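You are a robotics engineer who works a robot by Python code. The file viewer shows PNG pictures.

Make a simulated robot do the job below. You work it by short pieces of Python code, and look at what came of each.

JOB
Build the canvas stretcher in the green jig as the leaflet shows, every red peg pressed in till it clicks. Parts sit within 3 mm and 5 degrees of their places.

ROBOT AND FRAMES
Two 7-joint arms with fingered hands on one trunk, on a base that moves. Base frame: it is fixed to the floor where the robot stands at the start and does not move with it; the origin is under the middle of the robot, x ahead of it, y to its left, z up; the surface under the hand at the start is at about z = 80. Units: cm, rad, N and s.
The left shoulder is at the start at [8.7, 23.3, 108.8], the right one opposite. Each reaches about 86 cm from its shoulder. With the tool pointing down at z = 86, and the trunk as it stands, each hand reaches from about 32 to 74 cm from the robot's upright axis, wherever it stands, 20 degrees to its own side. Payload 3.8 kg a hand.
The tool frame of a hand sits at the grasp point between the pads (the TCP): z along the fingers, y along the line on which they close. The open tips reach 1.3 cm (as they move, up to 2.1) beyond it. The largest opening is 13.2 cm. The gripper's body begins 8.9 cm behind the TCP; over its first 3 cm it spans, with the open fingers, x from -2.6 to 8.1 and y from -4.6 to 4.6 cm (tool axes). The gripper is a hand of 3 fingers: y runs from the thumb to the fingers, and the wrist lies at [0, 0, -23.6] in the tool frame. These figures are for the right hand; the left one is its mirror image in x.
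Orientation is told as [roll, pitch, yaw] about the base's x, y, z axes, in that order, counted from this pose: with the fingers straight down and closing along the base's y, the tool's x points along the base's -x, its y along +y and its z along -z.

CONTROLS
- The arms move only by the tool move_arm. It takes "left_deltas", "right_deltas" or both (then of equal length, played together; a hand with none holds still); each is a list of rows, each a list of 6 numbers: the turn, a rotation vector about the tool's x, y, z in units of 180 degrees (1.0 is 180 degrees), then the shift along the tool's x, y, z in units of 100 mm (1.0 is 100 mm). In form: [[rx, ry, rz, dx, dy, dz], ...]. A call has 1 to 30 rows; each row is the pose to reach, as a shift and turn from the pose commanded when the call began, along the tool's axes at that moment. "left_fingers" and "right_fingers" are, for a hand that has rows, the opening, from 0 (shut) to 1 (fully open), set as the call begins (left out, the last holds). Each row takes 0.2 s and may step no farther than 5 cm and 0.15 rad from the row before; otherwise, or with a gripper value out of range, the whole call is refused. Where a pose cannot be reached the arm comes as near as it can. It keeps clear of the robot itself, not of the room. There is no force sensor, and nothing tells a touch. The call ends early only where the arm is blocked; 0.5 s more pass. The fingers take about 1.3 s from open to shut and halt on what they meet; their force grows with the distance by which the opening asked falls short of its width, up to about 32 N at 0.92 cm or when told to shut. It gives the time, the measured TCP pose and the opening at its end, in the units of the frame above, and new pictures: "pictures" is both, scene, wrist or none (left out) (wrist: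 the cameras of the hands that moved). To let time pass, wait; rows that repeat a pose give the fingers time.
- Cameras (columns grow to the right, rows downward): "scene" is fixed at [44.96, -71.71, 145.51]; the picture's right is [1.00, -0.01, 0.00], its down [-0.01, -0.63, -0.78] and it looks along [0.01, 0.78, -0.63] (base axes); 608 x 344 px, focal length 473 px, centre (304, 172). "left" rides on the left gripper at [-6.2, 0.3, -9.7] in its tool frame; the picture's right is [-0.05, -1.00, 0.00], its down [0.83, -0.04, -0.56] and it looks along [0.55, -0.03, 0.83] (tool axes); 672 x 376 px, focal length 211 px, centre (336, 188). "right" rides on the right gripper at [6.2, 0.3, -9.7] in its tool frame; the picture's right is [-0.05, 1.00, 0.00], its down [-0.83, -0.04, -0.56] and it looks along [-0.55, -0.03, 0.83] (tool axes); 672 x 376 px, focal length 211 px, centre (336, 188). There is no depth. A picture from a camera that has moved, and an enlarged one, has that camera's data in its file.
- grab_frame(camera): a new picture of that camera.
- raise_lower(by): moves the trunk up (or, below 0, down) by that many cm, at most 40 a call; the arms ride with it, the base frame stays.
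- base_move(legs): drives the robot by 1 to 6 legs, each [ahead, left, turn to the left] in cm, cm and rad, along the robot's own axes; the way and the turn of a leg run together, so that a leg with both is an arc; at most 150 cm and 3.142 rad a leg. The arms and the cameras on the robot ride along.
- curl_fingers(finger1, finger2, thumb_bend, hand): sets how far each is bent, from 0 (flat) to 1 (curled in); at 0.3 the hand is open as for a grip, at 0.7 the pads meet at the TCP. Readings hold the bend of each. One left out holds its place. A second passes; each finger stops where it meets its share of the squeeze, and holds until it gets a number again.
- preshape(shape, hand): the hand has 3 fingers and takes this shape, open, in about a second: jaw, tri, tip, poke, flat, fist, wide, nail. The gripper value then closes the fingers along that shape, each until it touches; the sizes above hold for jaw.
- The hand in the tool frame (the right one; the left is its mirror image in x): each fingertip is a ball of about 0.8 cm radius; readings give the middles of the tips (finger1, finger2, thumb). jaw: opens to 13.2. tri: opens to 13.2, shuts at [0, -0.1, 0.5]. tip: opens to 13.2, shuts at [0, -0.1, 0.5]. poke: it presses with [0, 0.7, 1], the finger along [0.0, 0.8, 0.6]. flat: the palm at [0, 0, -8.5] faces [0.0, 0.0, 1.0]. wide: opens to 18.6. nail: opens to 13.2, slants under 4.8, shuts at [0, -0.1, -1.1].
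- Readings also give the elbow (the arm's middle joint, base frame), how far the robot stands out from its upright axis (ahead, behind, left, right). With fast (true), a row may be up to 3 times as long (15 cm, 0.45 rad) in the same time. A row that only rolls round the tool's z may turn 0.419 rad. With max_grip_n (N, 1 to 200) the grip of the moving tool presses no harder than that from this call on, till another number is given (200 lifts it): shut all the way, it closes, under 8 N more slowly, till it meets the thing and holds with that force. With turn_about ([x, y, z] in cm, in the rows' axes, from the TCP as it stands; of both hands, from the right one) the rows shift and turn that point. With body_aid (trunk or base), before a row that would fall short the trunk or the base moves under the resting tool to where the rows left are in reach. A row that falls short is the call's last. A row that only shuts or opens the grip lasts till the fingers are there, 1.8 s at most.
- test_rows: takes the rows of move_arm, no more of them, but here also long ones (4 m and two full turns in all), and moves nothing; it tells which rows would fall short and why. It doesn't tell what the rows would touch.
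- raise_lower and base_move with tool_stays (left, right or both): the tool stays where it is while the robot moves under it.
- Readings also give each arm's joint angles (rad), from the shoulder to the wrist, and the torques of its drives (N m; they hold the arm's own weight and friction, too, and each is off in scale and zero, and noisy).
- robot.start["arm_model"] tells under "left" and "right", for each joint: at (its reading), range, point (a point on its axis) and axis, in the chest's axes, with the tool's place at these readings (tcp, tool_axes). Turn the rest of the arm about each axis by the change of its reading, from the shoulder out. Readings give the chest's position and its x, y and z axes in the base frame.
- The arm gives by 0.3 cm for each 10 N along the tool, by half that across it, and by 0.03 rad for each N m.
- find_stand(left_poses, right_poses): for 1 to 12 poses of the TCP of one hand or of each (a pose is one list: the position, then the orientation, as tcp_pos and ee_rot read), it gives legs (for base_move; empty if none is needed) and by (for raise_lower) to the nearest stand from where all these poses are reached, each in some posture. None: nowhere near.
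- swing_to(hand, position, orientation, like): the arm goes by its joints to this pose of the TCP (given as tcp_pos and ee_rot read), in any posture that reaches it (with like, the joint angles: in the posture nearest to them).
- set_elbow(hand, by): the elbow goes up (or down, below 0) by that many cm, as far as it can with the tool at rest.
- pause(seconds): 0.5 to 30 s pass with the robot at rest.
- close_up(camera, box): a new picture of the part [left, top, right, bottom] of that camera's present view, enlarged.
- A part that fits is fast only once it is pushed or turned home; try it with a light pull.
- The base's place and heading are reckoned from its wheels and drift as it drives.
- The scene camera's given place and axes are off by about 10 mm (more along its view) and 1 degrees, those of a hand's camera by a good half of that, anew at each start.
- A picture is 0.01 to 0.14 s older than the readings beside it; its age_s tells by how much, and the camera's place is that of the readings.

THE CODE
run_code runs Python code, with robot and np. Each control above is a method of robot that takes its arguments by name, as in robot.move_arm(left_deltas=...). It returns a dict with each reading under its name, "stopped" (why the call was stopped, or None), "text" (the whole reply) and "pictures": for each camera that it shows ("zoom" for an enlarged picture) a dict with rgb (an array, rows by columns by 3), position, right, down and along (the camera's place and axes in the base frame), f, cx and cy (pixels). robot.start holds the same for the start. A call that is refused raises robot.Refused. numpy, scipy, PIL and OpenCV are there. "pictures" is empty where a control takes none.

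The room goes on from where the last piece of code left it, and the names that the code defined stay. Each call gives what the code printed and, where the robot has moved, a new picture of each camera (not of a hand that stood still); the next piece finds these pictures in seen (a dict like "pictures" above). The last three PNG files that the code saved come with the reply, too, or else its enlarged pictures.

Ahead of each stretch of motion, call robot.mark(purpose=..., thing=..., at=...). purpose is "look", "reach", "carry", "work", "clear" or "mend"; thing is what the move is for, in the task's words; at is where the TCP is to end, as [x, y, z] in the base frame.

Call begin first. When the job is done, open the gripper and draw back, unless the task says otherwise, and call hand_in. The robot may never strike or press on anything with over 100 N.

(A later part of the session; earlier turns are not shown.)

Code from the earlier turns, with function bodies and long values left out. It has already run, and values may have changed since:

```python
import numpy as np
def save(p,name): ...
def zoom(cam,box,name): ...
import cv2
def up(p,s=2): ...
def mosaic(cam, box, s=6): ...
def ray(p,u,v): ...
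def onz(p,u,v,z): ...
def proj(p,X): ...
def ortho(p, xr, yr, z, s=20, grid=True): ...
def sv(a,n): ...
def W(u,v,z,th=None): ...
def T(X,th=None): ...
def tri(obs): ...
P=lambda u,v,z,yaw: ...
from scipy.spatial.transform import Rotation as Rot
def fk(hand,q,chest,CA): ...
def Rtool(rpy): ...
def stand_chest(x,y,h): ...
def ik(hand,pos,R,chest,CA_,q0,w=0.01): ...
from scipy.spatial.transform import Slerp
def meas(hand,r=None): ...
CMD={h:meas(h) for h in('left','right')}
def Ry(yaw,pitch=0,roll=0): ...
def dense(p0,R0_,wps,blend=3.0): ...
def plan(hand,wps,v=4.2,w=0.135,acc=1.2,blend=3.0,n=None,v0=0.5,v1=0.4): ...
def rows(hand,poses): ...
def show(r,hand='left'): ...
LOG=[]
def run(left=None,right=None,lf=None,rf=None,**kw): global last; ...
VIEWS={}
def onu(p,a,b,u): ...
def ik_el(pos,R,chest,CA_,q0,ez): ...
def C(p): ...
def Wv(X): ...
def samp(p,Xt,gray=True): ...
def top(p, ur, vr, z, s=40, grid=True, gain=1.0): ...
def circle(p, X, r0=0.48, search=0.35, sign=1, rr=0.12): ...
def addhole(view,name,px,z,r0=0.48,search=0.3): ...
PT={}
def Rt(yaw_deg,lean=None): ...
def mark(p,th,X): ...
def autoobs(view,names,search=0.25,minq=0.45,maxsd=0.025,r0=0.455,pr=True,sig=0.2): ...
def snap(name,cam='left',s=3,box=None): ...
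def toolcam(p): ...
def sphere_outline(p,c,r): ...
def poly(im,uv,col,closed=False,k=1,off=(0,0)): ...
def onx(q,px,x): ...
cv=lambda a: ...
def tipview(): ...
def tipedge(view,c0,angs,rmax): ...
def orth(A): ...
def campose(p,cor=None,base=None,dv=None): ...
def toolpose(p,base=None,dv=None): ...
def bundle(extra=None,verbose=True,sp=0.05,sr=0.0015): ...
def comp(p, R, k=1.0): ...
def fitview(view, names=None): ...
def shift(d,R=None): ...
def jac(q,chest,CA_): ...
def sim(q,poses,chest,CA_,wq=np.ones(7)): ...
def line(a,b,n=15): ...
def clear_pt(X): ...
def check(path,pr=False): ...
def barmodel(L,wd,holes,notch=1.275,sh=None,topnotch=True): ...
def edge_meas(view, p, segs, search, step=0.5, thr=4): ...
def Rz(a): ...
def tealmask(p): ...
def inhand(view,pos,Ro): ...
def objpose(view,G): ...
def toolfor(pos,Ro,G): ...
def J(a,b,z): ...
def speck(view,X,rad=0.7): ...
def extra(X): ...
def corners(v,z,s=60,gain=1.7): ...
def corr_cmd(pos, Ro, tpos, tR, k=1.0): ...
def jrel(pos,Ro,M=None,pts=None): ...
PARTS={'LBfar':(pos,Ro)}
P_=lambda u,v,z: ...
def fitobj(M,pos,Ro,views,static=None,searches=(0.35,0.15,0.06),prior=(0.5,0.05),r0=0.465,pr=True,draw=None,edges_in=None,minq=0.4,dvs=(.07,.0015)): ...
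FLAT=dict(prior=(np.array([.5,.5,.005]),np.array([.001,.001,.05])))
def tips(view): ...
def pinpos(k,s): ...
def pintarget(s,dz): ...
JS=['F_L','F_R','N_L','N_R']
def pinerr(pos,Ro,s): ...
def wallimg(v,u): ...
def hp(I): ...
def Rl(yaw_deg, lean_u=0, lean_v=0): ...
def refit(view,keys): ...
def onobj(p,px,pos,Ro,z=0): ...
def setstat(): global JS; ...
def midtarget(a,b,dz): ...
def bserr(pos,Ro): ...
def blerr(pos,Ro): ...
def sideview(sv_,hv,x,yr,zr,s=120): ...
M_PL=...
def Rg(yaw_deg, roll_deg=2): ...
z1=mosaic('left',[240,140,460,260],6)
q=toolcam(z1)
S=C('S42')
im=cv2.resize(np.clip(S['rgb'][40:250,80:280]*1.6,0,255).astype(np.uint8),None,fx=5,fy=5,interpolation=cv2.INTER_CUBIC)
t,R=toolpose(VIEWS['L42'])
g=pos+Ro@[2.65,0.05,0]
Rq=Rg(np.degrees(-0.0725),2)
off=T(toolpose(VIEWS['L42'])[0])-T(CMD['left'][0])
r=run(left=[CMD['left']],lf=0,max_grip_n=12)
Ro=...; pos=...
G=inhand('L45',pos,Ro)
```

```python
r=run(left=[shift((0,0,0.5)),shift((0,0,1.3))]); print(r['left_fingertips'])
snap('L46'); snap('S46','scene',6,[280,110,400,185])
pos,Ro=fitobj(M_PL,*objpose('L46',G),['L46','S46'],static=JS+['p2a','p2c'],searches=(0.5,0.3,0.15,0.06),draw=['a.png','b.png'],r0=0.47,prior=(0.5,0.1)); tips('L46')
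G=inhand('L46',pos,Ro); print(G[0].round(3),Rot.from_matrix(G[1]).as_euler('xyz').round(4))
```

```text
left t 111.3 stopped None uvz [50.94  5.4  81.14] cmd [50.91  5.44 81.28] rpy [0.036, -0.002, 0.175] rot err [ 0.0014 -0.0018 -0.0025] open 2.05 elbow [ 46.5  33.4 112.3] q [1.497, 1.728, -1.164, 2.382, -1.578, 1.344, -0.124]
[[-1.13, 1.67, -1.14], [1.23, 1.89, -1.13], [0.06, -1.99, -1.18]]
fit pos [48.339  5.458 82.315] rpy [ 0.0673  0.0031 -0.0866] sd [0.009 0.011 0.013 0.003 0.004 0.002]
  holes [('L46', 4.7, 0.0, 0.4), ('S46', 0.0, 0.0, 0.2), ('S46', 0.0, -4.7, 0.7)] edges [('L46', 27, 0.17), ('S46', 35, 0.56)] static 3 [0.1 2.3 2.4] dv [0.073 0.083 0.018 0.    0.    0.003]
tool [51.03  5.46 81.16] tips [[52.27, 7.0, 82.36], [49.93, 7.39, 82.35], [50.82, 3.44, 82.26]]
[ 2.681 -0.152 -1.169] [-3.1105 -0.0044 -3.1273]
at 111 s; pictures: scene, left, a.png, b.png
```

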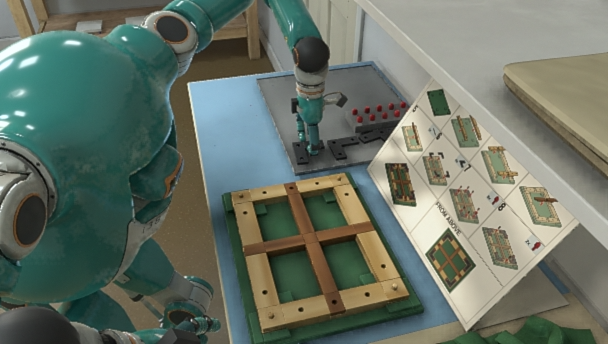

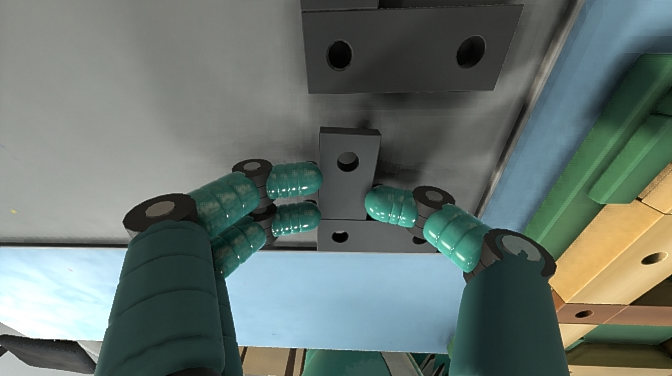

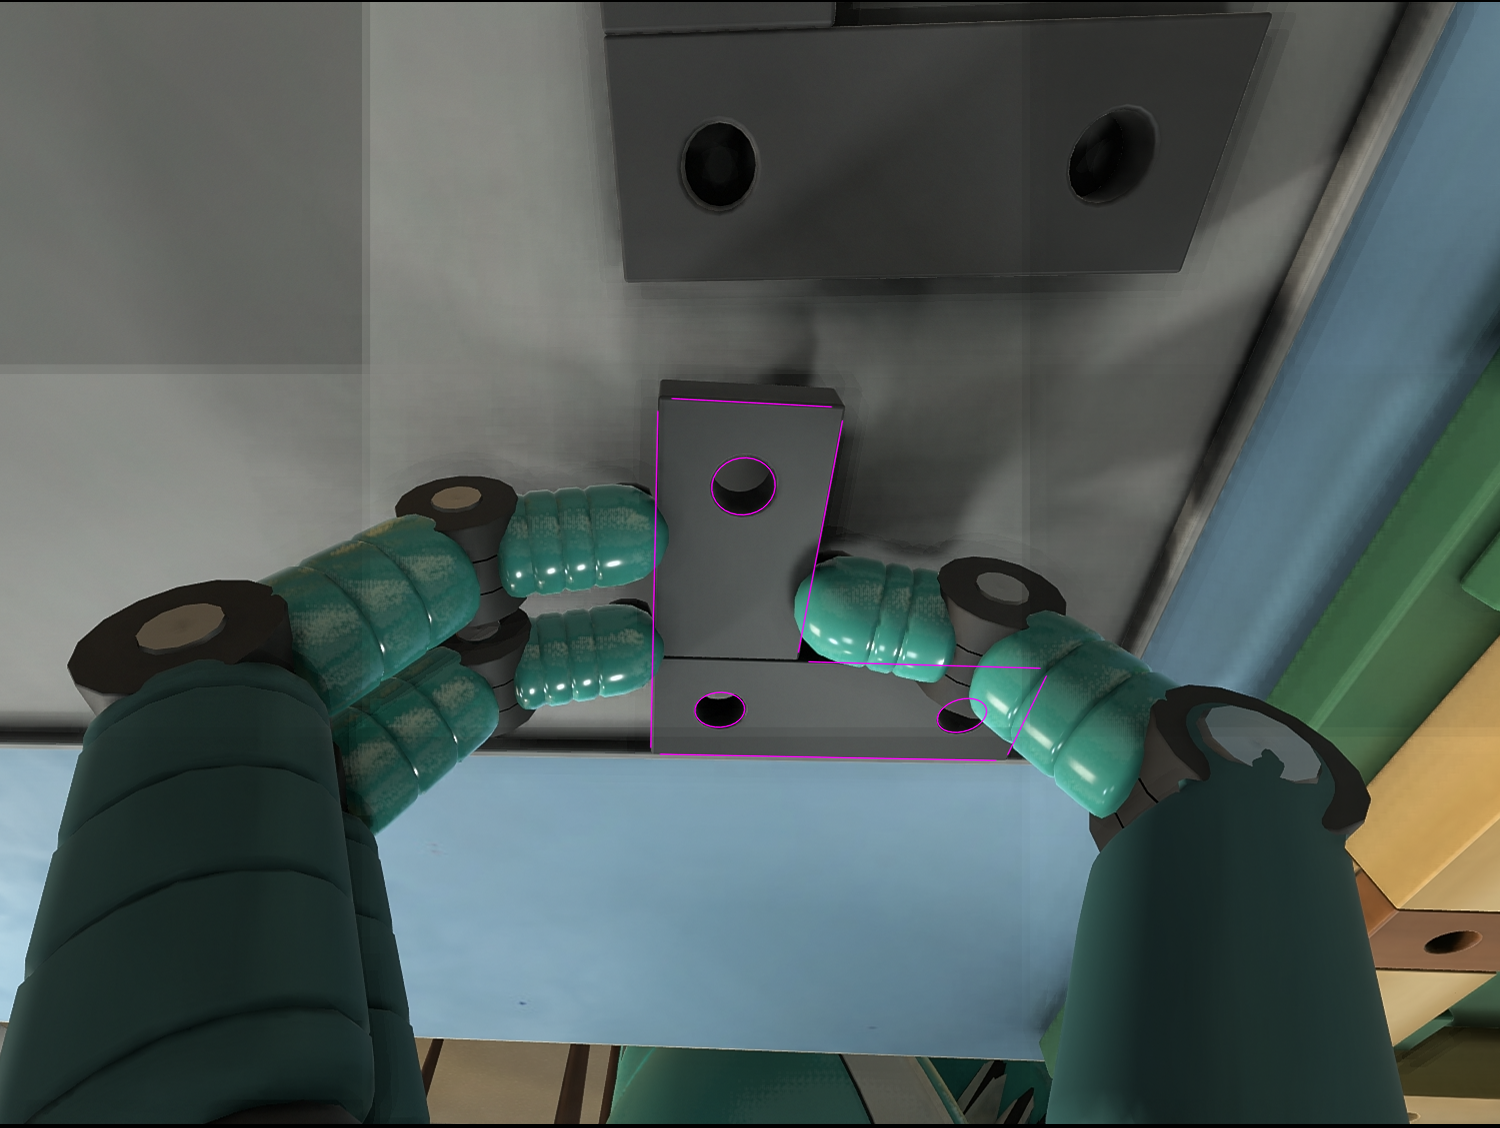

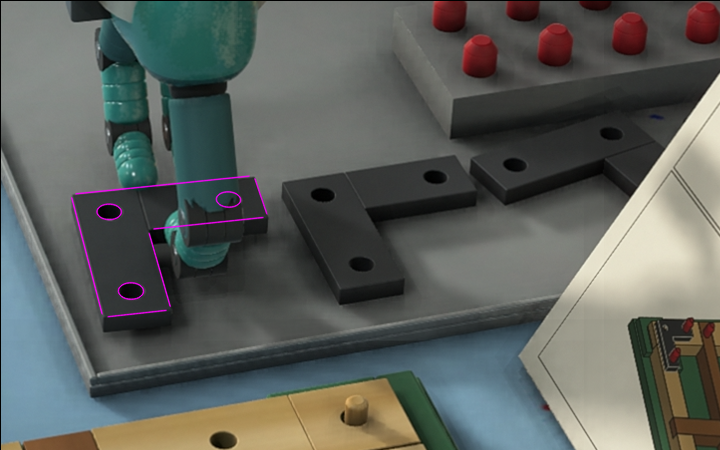

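```python
r=robot.pause(seconds=1.5); last=r; print(r['time'],r['left_fingertips'],r['left_opening'],r['left_joint torques'])
snap('L47'); snap('S47','scene',6,[280,110,400,185])
pos,Ro=fitobj(M_PL,*objpose('L47',G),['L47','S47'],static=JS+['p2a','p2c'],searches=(0.5,0.3,0.15,0.06),draw=[None,'b.png'],r0=0.47,prior=(0.5,0.1)); tips('L47')
G2=inhand('L47',pos,Ro); print(G2[0].round(3),Rot.from_matrix(G2[1]).as_euler('xyz').round(4))
```

```text
112.8 [[-1.13, 1.67, -1.14], [1.23, 1.89, -1.13], [0.06, -1.99, -1.18]] 2.01 [7.5, 6.14, 6.05, -0.99, -0.07, -0.06, 0.02]
fit pos [48.355  5.437 82.306] rpy [ 0.0691  0.0068 -0.0865] sd [0.009 0.011 0.012 0.003 0.004 0.002]
  holes [('L47', 4.7, 0.0, 0.2), ('S47', 0.0, 0.0, 0.6), ('S47', 0.0, -4.7, 0.7)] edges [('L47', 27, 0.11), ('S47', 35, 0.35)] static 3 [0.2 2.2 2.4] dv [ 0.075  0.081  0.02  -0.    -0.     0.002]
tool [51.05  5.44 81.14] tips [[52.29, 6.98, 82.34], [49.95, 7.37, 82.33], [50.84, 3.42, 82.25]]
[ 2.683 -0.157 -1.178] [-3.1082 -0.0083 -3.1276]
at 113 s; pictures: scene, b.png
```

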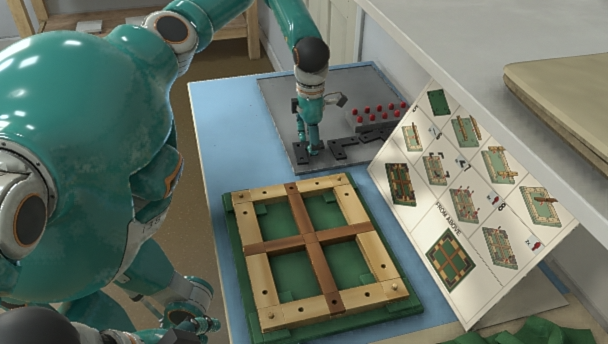

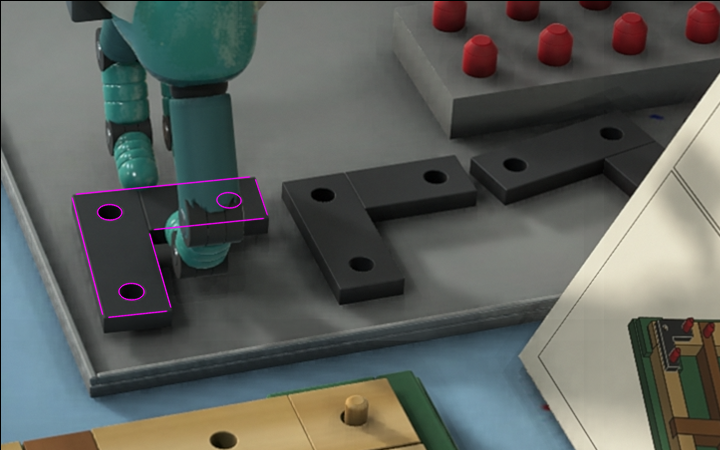

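```python
G=G2
def platetarget(k,dz=0):
    # k: corner. Best fit of the three plate holes to the pin and the two bar holes
    lb,s,hb,hs={'NR':('LBnear',-1,'N_R','SR_N'),'NL':('LBnear',1,'N_L','SL_N'),'FL':('LBfar',1,'F_L','SL_F'),'FR':('LBfar',-1,'F_R','SR_F')}[k]
    pin=pinpos(lb,s); A,B=PT[hb]-pin,PT[hs]-pin
    if np.cross(A,B)[2]>0: A,B=B,A      # A along the plate's +x, B along its -y
    d=A/np.linalg.norm(A)+Rz(np.pi/2)@B/np.linalg.norm(B)
    return np.r_[pin[:2],83.44+0.8+dz],Rz(np.arctan2(d[1],d[0]))
tp,tR2=platetarget('NR',1.35); print(tp,Rot.from_matrix(tR2).as_rotvec())
p1,R1_=toolfor(tp,tR2,G); print(T(p1))
p0,R0_=CMD['left']
pm=W(42,-15,p1[2]+1.0); Rm=Slerp([0,1],Rot.from_matrix([R0_,R1_]))(0.5).as_matrix()
path=plan('left',[(np.r_[p0[:2],p1[2]+1.0],R0_),(pm,Rm),(p1+[0,0,1.0],R1_),(p1,R1_)],blend=[2,5,1.0],v=3.2,acc=0.6,w=0.12)
w=check(path); assert min(w['shelf'],w['bracket'])>1 and w['err']<0.1
mark('carry','first corner plate',p1)
r=run(left=path); print(r['left_fingertips'])
snap('L48'); snap('S48','scene',6,[215,260,330,344])
pos,Ro=fitobj(M_PL,*objpose('L48',G),['L48','S48'],static=JS,searches=(0.5,0.3,0.15,0.06),draw=['a.png','b.png'],r0=0.47,prior=(0.5,0.1))
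G=inhand('L48',pos,Ro); print(G[0].round(3),Rot.from_matrix(G[1]).as_euler('xyz').round(4))
def plerr(pos,Ro,k):
    tp,tR2=platetarget(k); print('hole bottom - pin top',(pos+Ro@[0,0,-0.8]-tp).round(3),'rot err',Rot.from_matrix(Ro@tR2.T).as_rotvec().round(4),'top above seat',round(pos[2]-tp[2],3))
plerr(pos,Ro,'NR')
```

```text
[ 32.34364219 -38.36618998  85.59      ] [0.         0.         1.56876917]
[ 32.19337268 -35.67513334  84.42889036]
check 20 {'shelf': 4.1, 'bracket': 11.3, 'leaflet': 10.3, 'wall': 23.5, 'joint': 0.1, 'err': 0} end elbow [ 47.6 -10.7 107.3] [ 2.05  0.27 -1.28  1.61 -1.61  1.62  2.25]
left t 117.2 stopped None uvz [ 32.22 -35.71  84.3 ] cmd [ 32.19 -35.68  84.43] rpy [-0.034, -0.003, 1.832] rot err [-0.0046 -0.0018 -0.001 ] open 1.84 elbow [ 47.5 -10.4 107. ] q [2.046, 0.267, -1.278, 1.607, -1.618, 1.625, 2.25]
[[-1.13, 1.67, -1.14], [1.21, 1.69, -0.97], [0.06, -1.99, -1.18]]
fit pos [ 32.495 -38.32   85.086] rpy [ 0.1323 -0.0408  1.572 ] sd [0.006 0.015 0.022 0.003 0.003 0.002]
  holes [('L48', 4.7, 0.0, 0.4), ('S48', 0.0, 0.0, 0.3), ('S48', 4.7, 0.0, 0.2), ('S48', 0.0, -4.7, 0.3)] edges [('L48', 29, 0.27), ('S48', 34, 0.28)] static 1 [0.1] dv [ 0.026  0.046 -0.047 -0.     0.     0.   ]
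[ 2.648 -0.239 -0.832] [-2.9755  0.0376 -3.1301]
hole bottom - pin top [0.046 0.079 0.054] rot err [0.0408 0.1323 0.006 ] top above seat 0.846
at 117 s; pictures: scene, left, a.png, b.png
```

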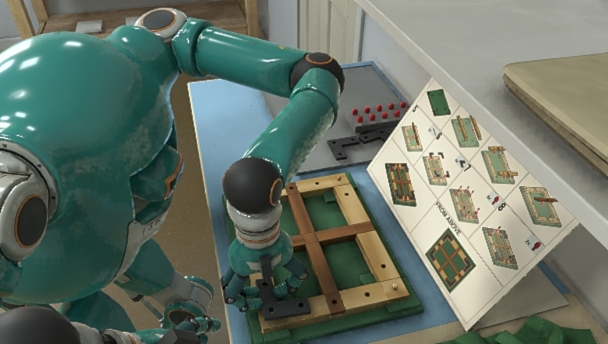

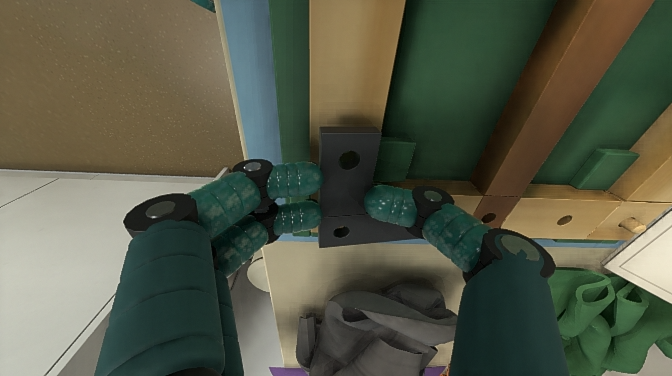

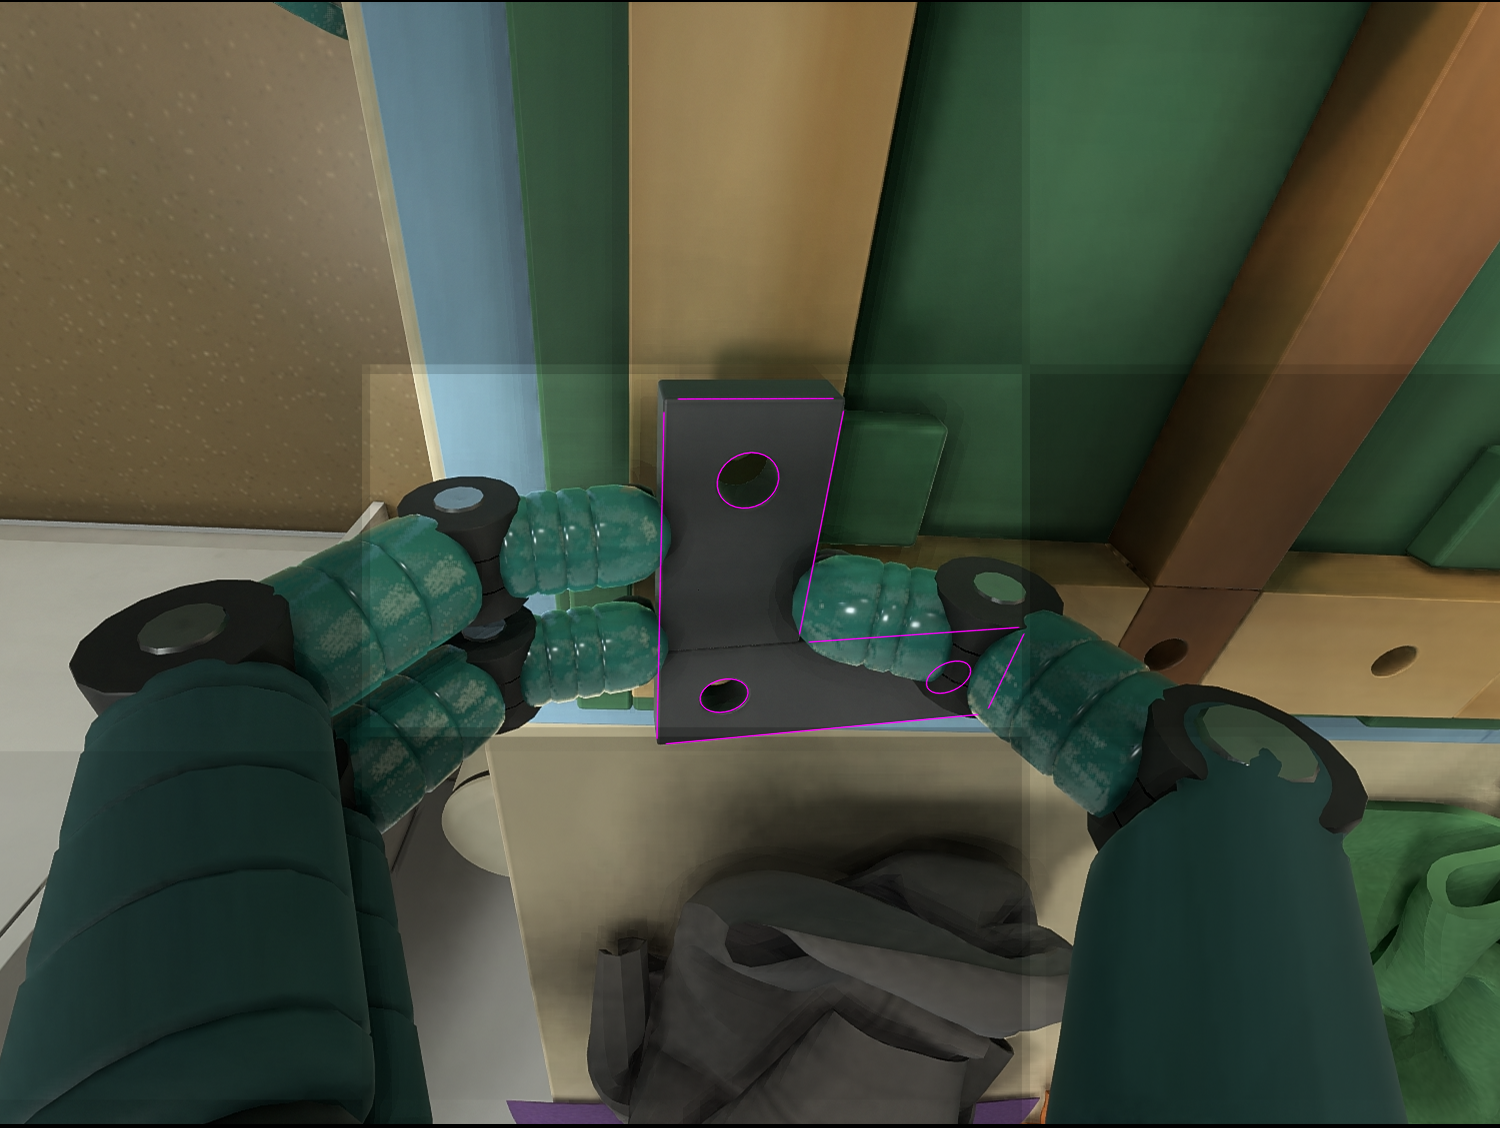

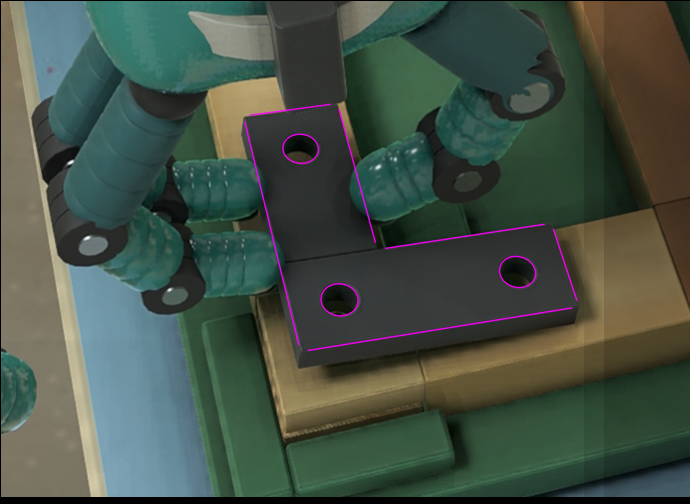

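```python
r=run(left=[shift((-0.1,-0.06,-0.25)),shift((-0.13,-0.06,-0.6)),shift((-0.13,-0.05,-0.85))]); print(r['left_fingertips'])
snap('L49'); snap('S49','scene',6,[215,260,330,344])
pos,Ro=fitobj(M_PL,*platetarget('NR',0.05),['L49','S49'],static=JS,searches=(0.5,0.3,0.15,0.06),draw=['a.png','b.png'],r0=0.47,prior=(0.5,0.1))
plerr(pos,Ro,'NR')
```

```text
left t 118.2 stopped None uvz [ 32.08 -35.78  83.28] cmd [ 32.06 -35.73  83.58] rpy [-0.036, -0.003, 1.834] rot err [-0.004  -0.0037  0.0009] open 1.9 elbow [ 47.2 -10.8 106.8] q [2.035, 0.26, -1.29, 1.606, -1.634, 1.614, 2.253]
[[-1.23, 1.84, -1.0], [1.21, 1.84, -0.98], [0.11, -1.99, -1.35]]
fit pos [ 32.307 -38.395  84.354] rpy [0.0148 0.0126 1.5825] sd [0.005 0.014 0.021 0.003 0.003 0.002]
  holes [('L49', 0.0, 0.0, 0.2), ('S49', 0.0, 0.0, 0.3), ('S49', 4.7, 0.0, 0.8), ('S49', 0.0, -4.7, 0.7)] edges [('L49', 29, 0.22), ('S49', 33, 0.37)] static 1 [0.2] dv [ 0.067  0.043  0.095 -0.    -0.001 -0.001]
hole bottom - pin top [-0.048 -0.039 -0.686] rot err [-0.0127  0.0147  0.0136] top above seat 0.114
at 118 s; pictures: scene, left, a.png, b.png
```

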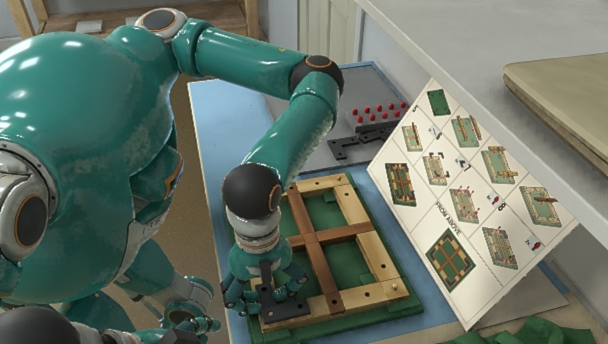

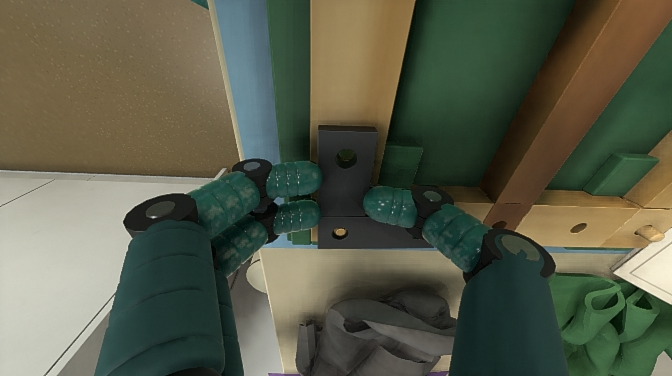

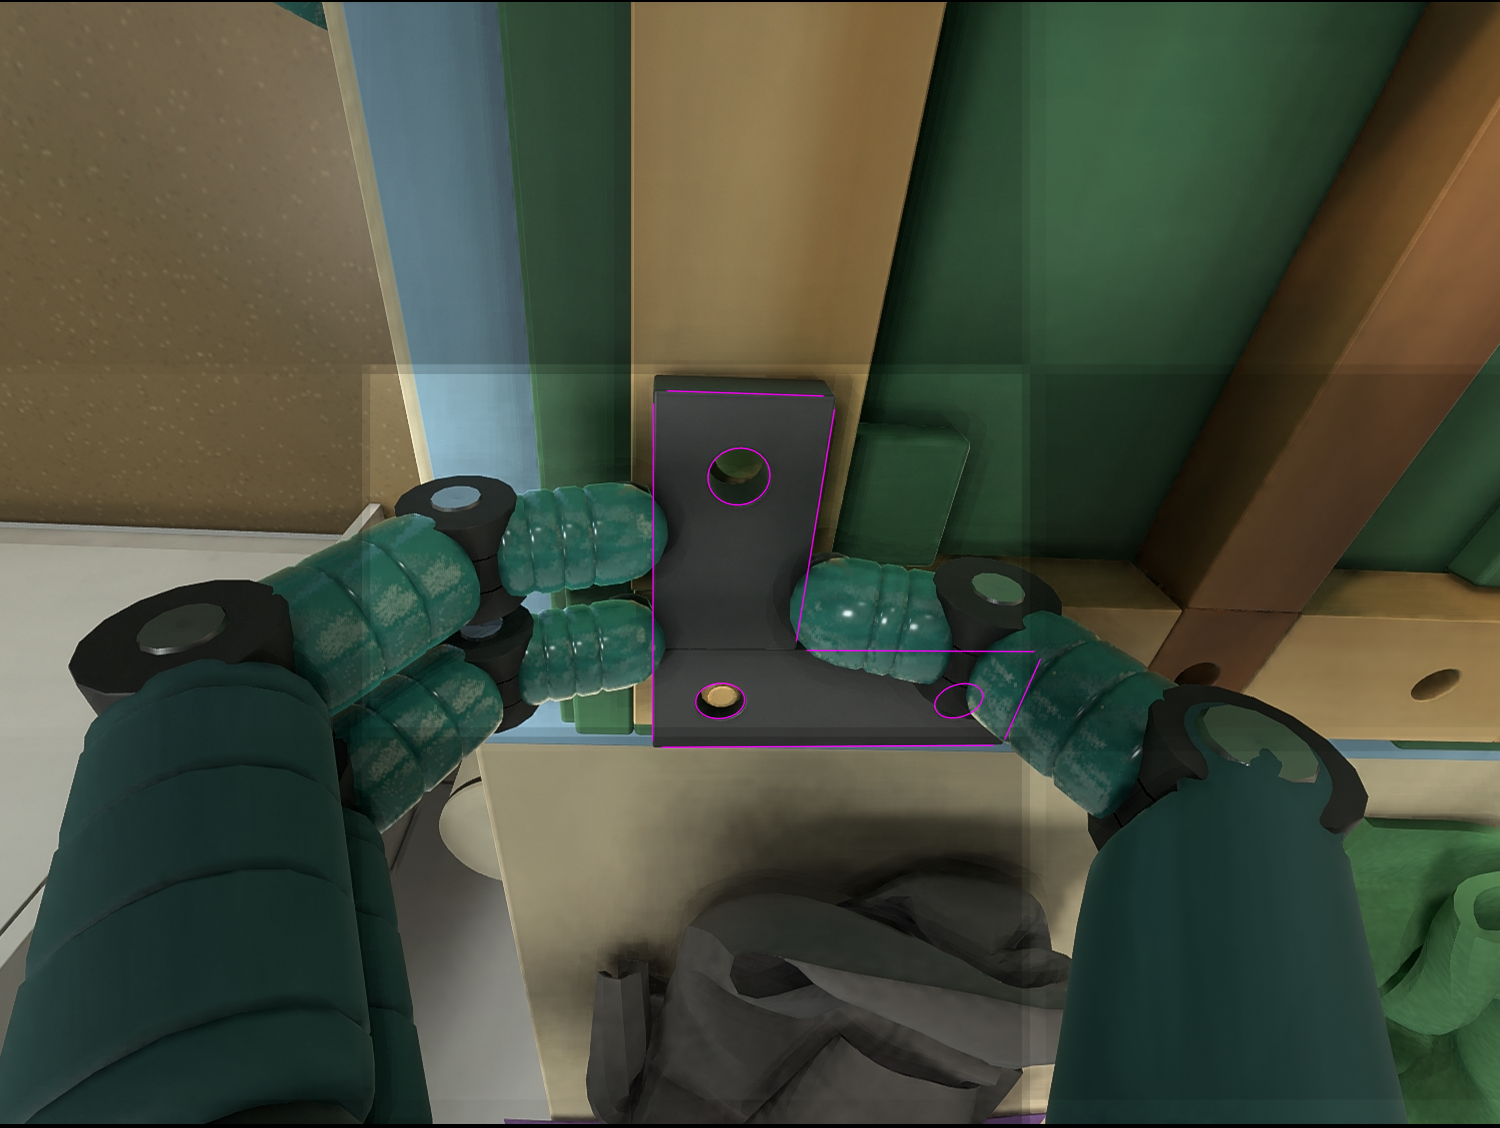

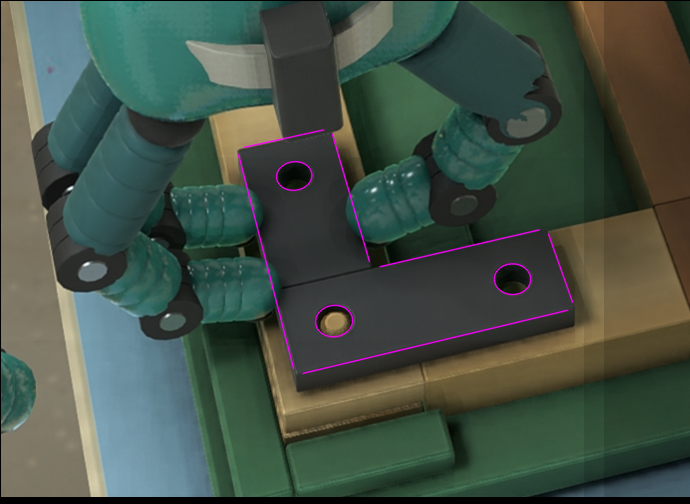

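```python
Rn=Rz(-0.012)@CMD['left'][1]
r=run(left=[shift((0.09,0.01,-0.14),Rn)])
snap('L50'); snap('S50','scene',6,[215,260,330,344])
pos,Ro=fitobj(M_PL,*platetarget('NR',0.0),['L50','S50'],static=JS,searches=(0.3,0.15,0.06),draw=[None,'b.png'],r0=0.47,prior=(0.5,0.1))
plerr(pos,Ro,'NR')
for h,c,d in LOG[-14:]: print(d['time'],T(d['left_tcp_pos']).round(1),d['left_joint torques'],d['left_opening'])
```

```text
left t 118.8 stopped None uvz [ 32.22 -35.67  83.24] cmd [ 32.15 -35.72  83.44] rpy [-0.038, -0.01, 1.822] rot err [ 0.0032 -0.0038  0.0009] open 1.92 elbow [ 47.5 -10.6 107. ] q [2.035, 0.257, -1.292, 1.6, -1.632, 1.618, 2.239]
fit pos [ 32.276 -38.348  84.201] rpy [-0.0024 -0.0023  1.5746] sd [0.005 0.014 0.021 0.003 0.003 0.001]
  holes [('L50', 0.0, 0.0, 0.4), ('S50', 0.0, 0.0, 0.3), ('S50', 4.7, 0.0, 0.4), ('S50', 0.0, -4.7, 0.1)] edges [('L50', 30, 0.12), ('S50', 31, 0.4)] static 1 [0.1] dv [-0.052 -0.035  0.019 -0.    -0.     0.   ]
hole bottom - pin top [-0.066  0.02  -0.839] rot err [ 0.0023 -0.0024  0.0059] top above seat -0.039
97.5 [51.   5.4 83.5] [7.66, 5.38, 6.14, -1.2, -0.15, 0.05, 0.04] 3.56
98.6 [50.8  5.1 82.1] [5.34, 6.1, 4.58, -1.04, -0.11, 0.1, -0.03] 3.56
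100.2 [50.8  5.2 82.1] [5.35, 5.96, 3.99, -1.28, 0.09, 0.25, 0.02] 2.28
101.1 [50.8  5.3 83. ] [7.33, 6.07, 5.96, -1.62, -0.06, -0.01, 0.0] 1.77
102.5 [50.9  5.3 84.6] [7.77, 6.41, 6.48, -1.87, -0.01, 0.02, -0.03] 3.9
106.3 [50.9  5.3 84.1] [6.85, 6.63, 6.22, -1.32, -0.12, -0.13, 0.07] 3.38
107.6 [51.1  5.3 80.4] [5.98, 6.25, 5.25, -0.74, 0.08, -0.06, -0.01] 3.42
109.1 [51.   5.4 80.3] [7.35, 6.49, 5.59, -1.04, 0.02, 0.05, -0.02] 2.22
110.0 [51.   5.4 80.3] [5.17, 5.26, 3.79, -0.82, -0.12, -0.43, 0.0] 2.28
110.5 [51.   5.4 80.3] [5.07, 4.76, 3.72, -0.98, -0.2, -0.22, 0.05] 2.25
111.3 [50.9  5.4 81.1] [7.87, 5.79, 6.19, -1.05, 0.0, 0.04, 0.01] 2.05
117.2 [ 32.2 -35.7  84.3] [14.11, 3.29, 7.41, -0.56, -0.16, -0.13, 0.0] 1.84
118.2 [ 32.1 -35.8  83.3] [14.38, 3.07, 7.39, -0.67, 0.11, -0.11, 0.04] 1.9
118.8 [ 32.2 -35.7  83.2] [14.07, 2.99, 6.58, -0.61, 0.05, -0.34, 0.02] 1.92
at 119 s; pictures: scene, b.png
```

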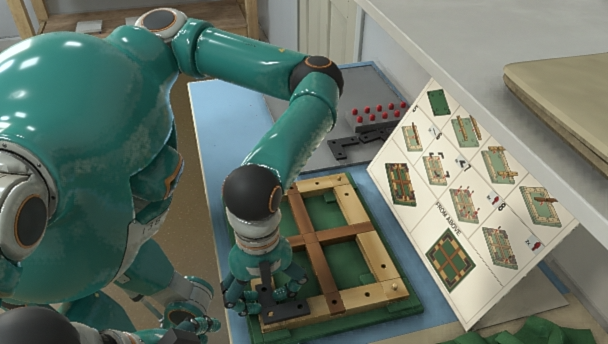

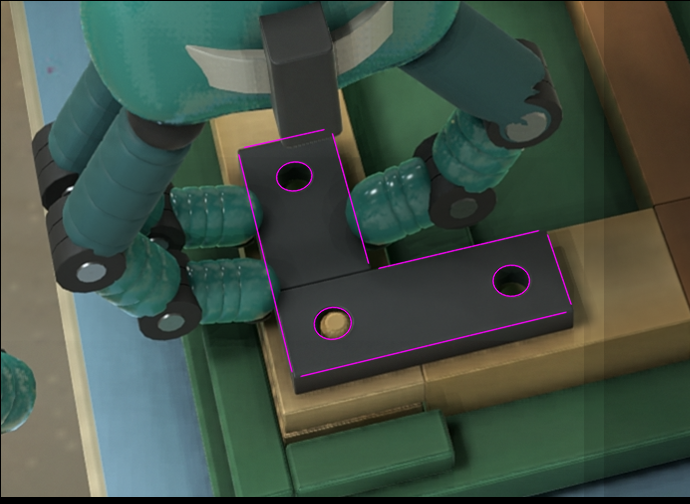

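```python
PARTS['PNR']=(pos,Ro)
snap('ST50','scene',6,[300,110,400,185])
pos,Ro=fitobj(M_PL,PT['p2c'],Rz(0),['ST50'],searches=(0.3,0.15,0.06),r0=0.47,**FLAT)
g=pos+Ro@[0,-2.65,0]; yw=90+np.degrees(np.arctan2(Ro[1,0],Ro[0,0]))
hov=W(g[0],g[1],82.2)
p0,R0_=CMD['left']
path=[CMD['left']]+plan('left',[(p0+[0,0,3.3],R0_),(W(50,-12,86.5),Rg(yw)),(hov+[0,0,3.5],Rg(yw)),(hov,Rg(yw))],blend=[2.2,8,3])
w=check(path); assert min(w['shelf'],w['bracket'])>1 and w['err']<0.1
mark('reach','second corner plate',W(g[0],g[1],80.25))
r=run(left=path,lf=3.7/13.2,max_grip_n=200); print(r['left_fingertips'])
snap('L51'); snap('S51','scene',6,[300,110,400,185]); snap('SJ51','scene',6,[210,160,440,344])
PARTS['PNR']=fitobj(M_PL,np.r_[PARTS['PNR'][0][:2],84.24],Rz(np.pi/2),['SJ51'],searches=(0.3,0.15,0.06),r0=0.47,**FLAT); plerr(*PARTS['PNR'],'NR')
pos,Ro=fitobj(M_PL,pos,Ro,['L51','S51'],static=JS+['p3a','p3b','p3c','p4a'],searches=(0.3,0.15,0.06),draw=['a.png','b.png'],r0=0.47,prior=(0.02,0.003)); tips('L51'); print(g)
```

```text
fit pos [57.009  5.382 81.535] rpy [-0.0001 -0.     -0.002 ] sd [0.008 0.013 0.005 0.001 0.001 0.002]
  holes [('ST50', 0.0, 0.0, 0.3), ('ST50', 4.7, 0.0, 0.3), ('ST50', 0.0, -4.7, 0.4)] edges [('ST50', 44, 0.24)] static 0 [] dv []
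check 17 {'shelf': 5.3, 'bracket': 11.2, 'leaflet': 6.4, 'wall': 21.8, 'joint': 0.35, 'err': 0} end elbow [ 48.7  30.8 110.8] [ 1.51  1.62 -1.1   2.12 -1.49  1.41  1.35]
left t 123.5 stopped None uvz [56.95  2.71 82.16] cmd [57.    2.73 82.2 ] rpy [0.034, 0.0, 1.817] rot err [ 0.0002 -0.0009 -0.0018] open 3.7 elbow [ 48.6  30.8 110.2] q [1.471, 1.599, -1.061, 2.114, -1.504, 1.421, 1.354]
[[-1.24, 2.67, -1.12], [1.15, 2.57, -1.02], [0.0, -2.74, -1.22]]
fit pos [ 32.329 -38.37   84.24 ] rpy [-0.0001  0.      1.5681] sd [0.005 0.007 0.005 0.001 0.001 0.002]
  holes [('SJ51', 0.0, 0.0, 0.6), ('SJ51', 4.7, 0.0, 0.7), ('SJ51', 0.0, -4.7, 0.4)] edges [('SJ51', 50, 0.3)] static 0 [] dv []
hole bottom - pin top [-0.015 -0.004 -0.8  ] rot err [-0.     -0.0001 -0.0007] top above seat -0.0
fit pos [57.014  5.384 81.532] rpy [-0.0017 -0.0001 -0.0016] sd [0.008 0.007 0.009 0.002 0.002 0.001]
  holes [('L51', 0.0, 0.0, 1.0), ('L51', 4.7, 0.0, 0.7), ('L51', 0.0, -4.7, 1.1), ('S51', 0.0, 0.0, 0.3), ('S51', 0.0, -4.7, 0.6)] edges [('L51', 37, 0.33), ('S51', 25, 0.31)] static 7 [0.1 0.4 0.1 0.9 0.3 1.  0.8] dv [ 0.023 -0.095 -0.001  0.    -0.001 -0.   ]
tool [56.95  2.62 82.16] tips [[54.32, 3.87, 83.37], [54.41, 1.48, 83.26], [59.73, 2.61, 83.29]]
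[57.00382978  2.73204643 81.53510561]
at 124 s; pictures: scene, left, a.png, b.png
```

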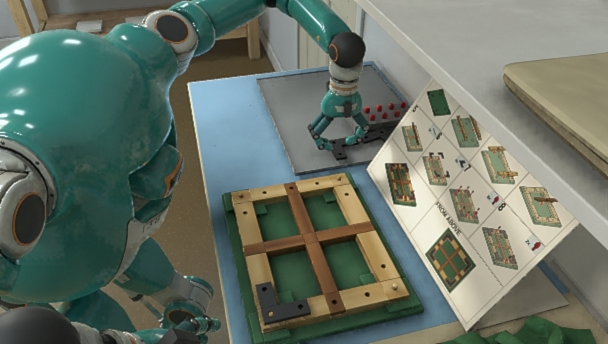

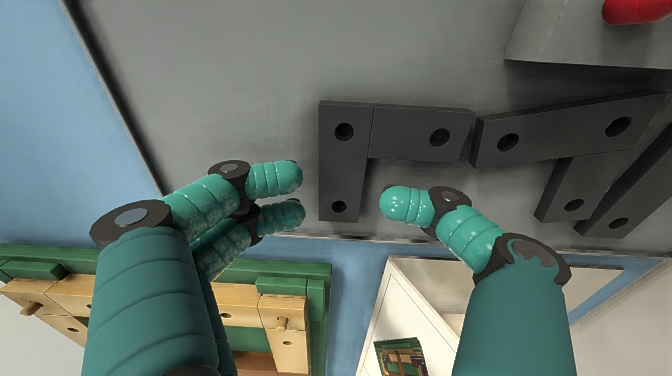

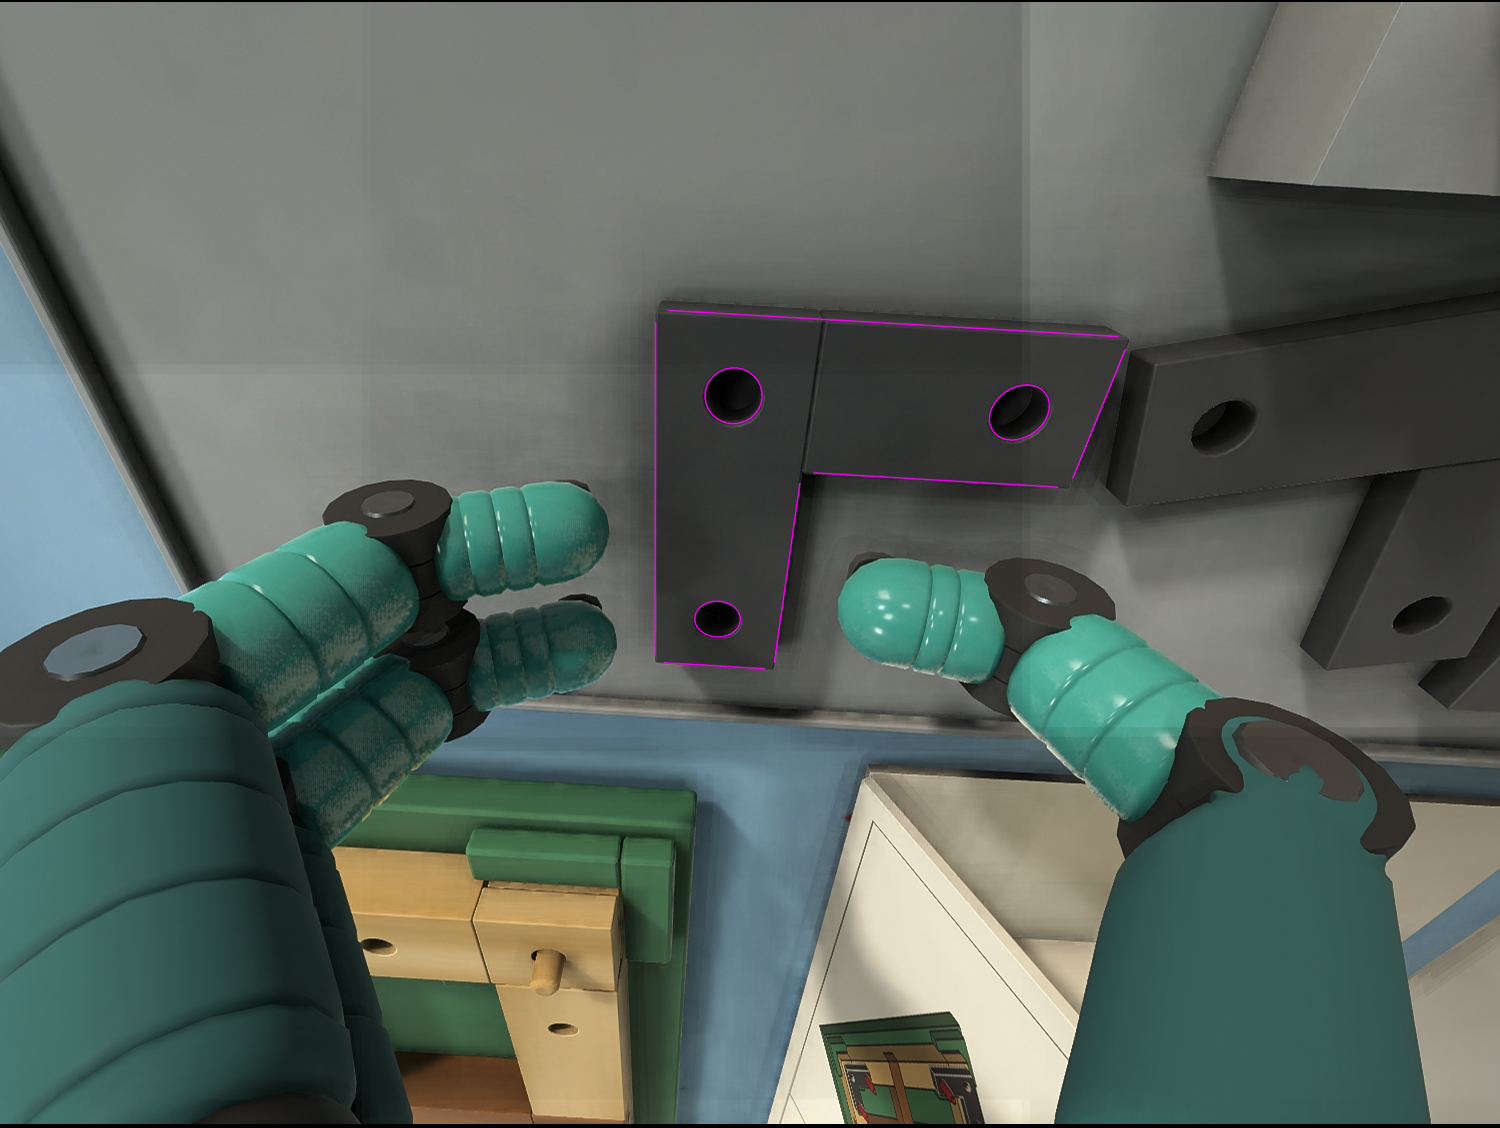

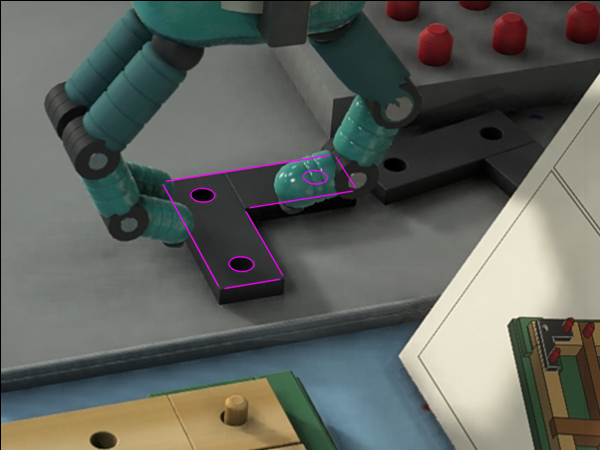

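```python
r=run(left=plan('left',[shift((0.04,0.15,-0.6)),shift((0.04,0.15,-2.0))],acc=0.4,v=0.9,blend=0.2)); print(r['left_fingertips'])
r=run(left=[CMD['left']],lf=0,max_grip_n=6); print(r['left_fingertips'])
mark('carry','second corner plate',J(-10.2,11.6,3.5))
r=run(left=[shift((0,0,0.4)),shift((0,0,1.15))]); print(r['left_fingertips'])
snap('L52'); snap('S52','scene',6,[300,110,400,185])
PS=['p3a','p3b','p3c','p4a']
pos,Ro=fitobj(M_PL,pos+[0,0,0.85],Ro,['L52','S52'],static=JS+PS,searches=(0.6,0.3,0.15,0.06),draw=[None,'b.png'],r0=0.47,prior=(0.5,0.1)); tips('L52')
G=inhand('L52',pos,Ro); print(G[0].round(3),Rot.from_matrix(G[1]).as_euler('xyz').round(4))
```

```text
left t 124.6 stopped None uvz [57.25  2.94 80.28] cmd [57.04  2.88 80.2 ] rpy [0.029, -0.001, 1.818] rot err [ 0.0024 -0.0055 -0.0008] open 3.72 elbow [ 49.   30.7 110.2] q [1.489, 1.599, -1.133, 2.108, -1.532, 1.367, 1.349]
[[-1.24, 2.67, -1.12], [1.19, 2.69, -1.13], [0.05, -2.8, -1.28]]
left t 125.3 stopped None uvz [57.25  2.83 80.26] cmd [57.04  2.88 80.2 ] rpy [0.026, 0.002, 1.817] rot err [ 0.0002 -0.0091 -0.0018] open 2.58 elbow [ 49.   30.7 110.2] q [1.489, 1.6, -1.133, 2.108, -1.536, 1.365, 1.351]
[[-1.19, 1.96, -1.09], [1.32, 1.88, -1.12], [0.0, -2.29, -1.2]]
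left t 126.2 stopped None uvz [57.1   2.86 81.21] cmd [57.04  2.88 81.35] rpy [0.032, 0.0, 1.815] rot err [ 0.0007 -0.0028 -0.0038] open 2.04 elbow [ 48.7  30.8 110.3] q [1.503, 1.609, -1.119, 2.112, -1.51, 1.386, 1.346]
[[-1.24, 1.62, -1.05], [1.17, 1.62, -1.07], [-0.01, -2.2, -1.19]]
fit pos [57.425  5.46  82.354] rpy [-0.0125  0.0686  0.0212] sd [0.016 0.01  0.023 0.005 0.006 0.003]
  holes [('L52', 4.7, 0.0, 0.9), ('S52', 0.0, -4.7, 0.2)] edges [('L52', 29, 0.32), ('S52', 19, 0.11)] static 7 [0.4 0.1 0.2 0.9 0.3 0.6 0.7] dv [-0.005  0.057  0.075 -0.001  0.     0.001]
tool [57.11  2.92 81.28] tips [[55.53, 4.17, 82.39], [55.52, 1.76, 82.41], [59.35, 2.92, 82.4]]
[-2.543 -0.267 -1.08 ] [ 3.1289 -0.0364 -1.5964]
at 126 s; pictures: scene, left, b.png
```

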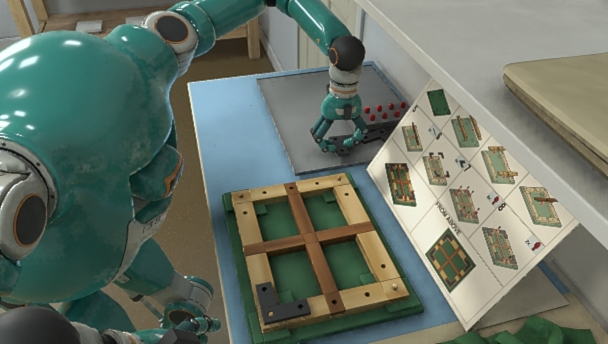

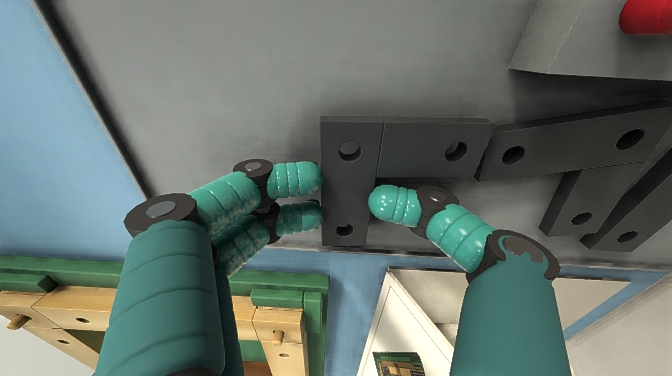

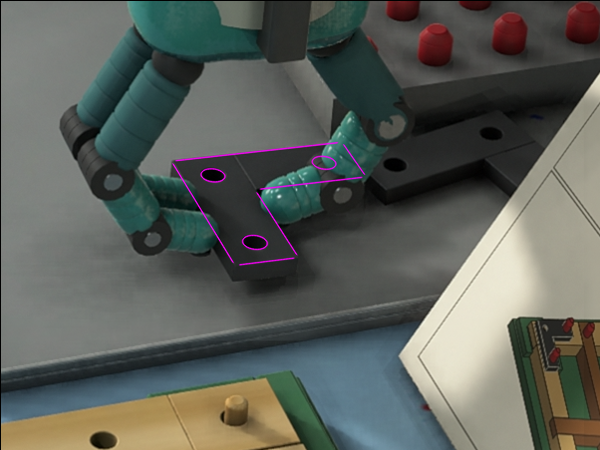

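```python
tp,tR2=platetarget('NL',1.6)
p1,R1_=toolfor(tp,tR2,G); print(T(p1))
p0,R0_=CMD['left']
path=plan('left',[(np.r_[(p0+W(-0.7,0,0))[:2],p1[2]+1.2],R0_),(W(45,-10,p1[2]+1.2),R1_),(p1+[0,0,1.1],R1_),(p1,R1_)],blend=[2,6,1.0],v=3.2,acc=0.6,w=0.12)
w=check(path); assert min(w['shelf'],w['bracket'])>1 and w['err']<0.1
print(robot.test_rows(left_deltas=rows('left',path))['text'])
r=run(left=path); print(r['left_fingertips'])
snap('L53'); snap('S53','scene',6,[200,150,310,240])
pos,Ro=fitobj(M_PL,*objpose('L53',G),['L53','S53'],static=JS,searches=(0.6,0.3,0.15,0.06),draw=['a.png','b.png'],r0=0.47,prior=(0.5,0.1))
G=inhand('L53',pos,Ro); print(G[0].round(3),Rot.from_matrix(G[1]).as_euler('xyz').round(4)); plerr(pos,Ro,'NL')
```

```text
[ 32.22810294 -12.48778371  84.71678149]
check 15 {'shelf': 5.1, 'bracket': 11.2, 'leaflet': 6.6, 'wall': 21.9, 'joint': 0.0, 'err': 0} end elbow [ 55.2   5.2 106.6] [ 1.87  0.79 -1.2   2.51 -1.56  1.66  2.57]
every row is in reach
left fingertips at the last pose, as now bent (base frame): [[32.4, -3.4, 85.6], [33.1, -5.7, 85.6], [36.5, -3.7, 85.9]]
left t 129.6 stopped None uvz [ 32.33 -12.51  84.49] cmd [ 32.23 -12.49  84.72] rpy [-0.032, -0.012, 1.79] rot err [-0.0024  0.0036 -0.0046] open 2.02 elbow [ 55.3   5.4 106.3] q [1.866, 0.792, -1.197, 2.505, -1.567, 1.665, 2.553]
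[[-1.24, 1.62, -1.05], [1.17, 1.62, -1.07], [-0.01, -2.2, -1.19]]
fit pos [ 32.679 -10.045  85.654] rpy [ 0.0099  0.0156 -0.0033] sd [0.009 0.02  0.02  0.004 0.005 0.003]
  holes [('S53', 0.0, 0.0, 0.4)] edges [('L53', 39, 0.38), ('S53', 20, 0.47)] static 2 [0.8 0.6] dv [ 0.036 -0.005  0.005 -0.    -0.     0.001]
[-2.499 -0.277 -1.121] [ 3.1405 -0.0484 -1.5971]
hole bottom - pin top [ 0.144 -0.07   0.614] rot err [ 0.0099  0.0156 -0.0028] top above seat 1.414
at 130 s; pictures: scene, left, a.png, b.png
```

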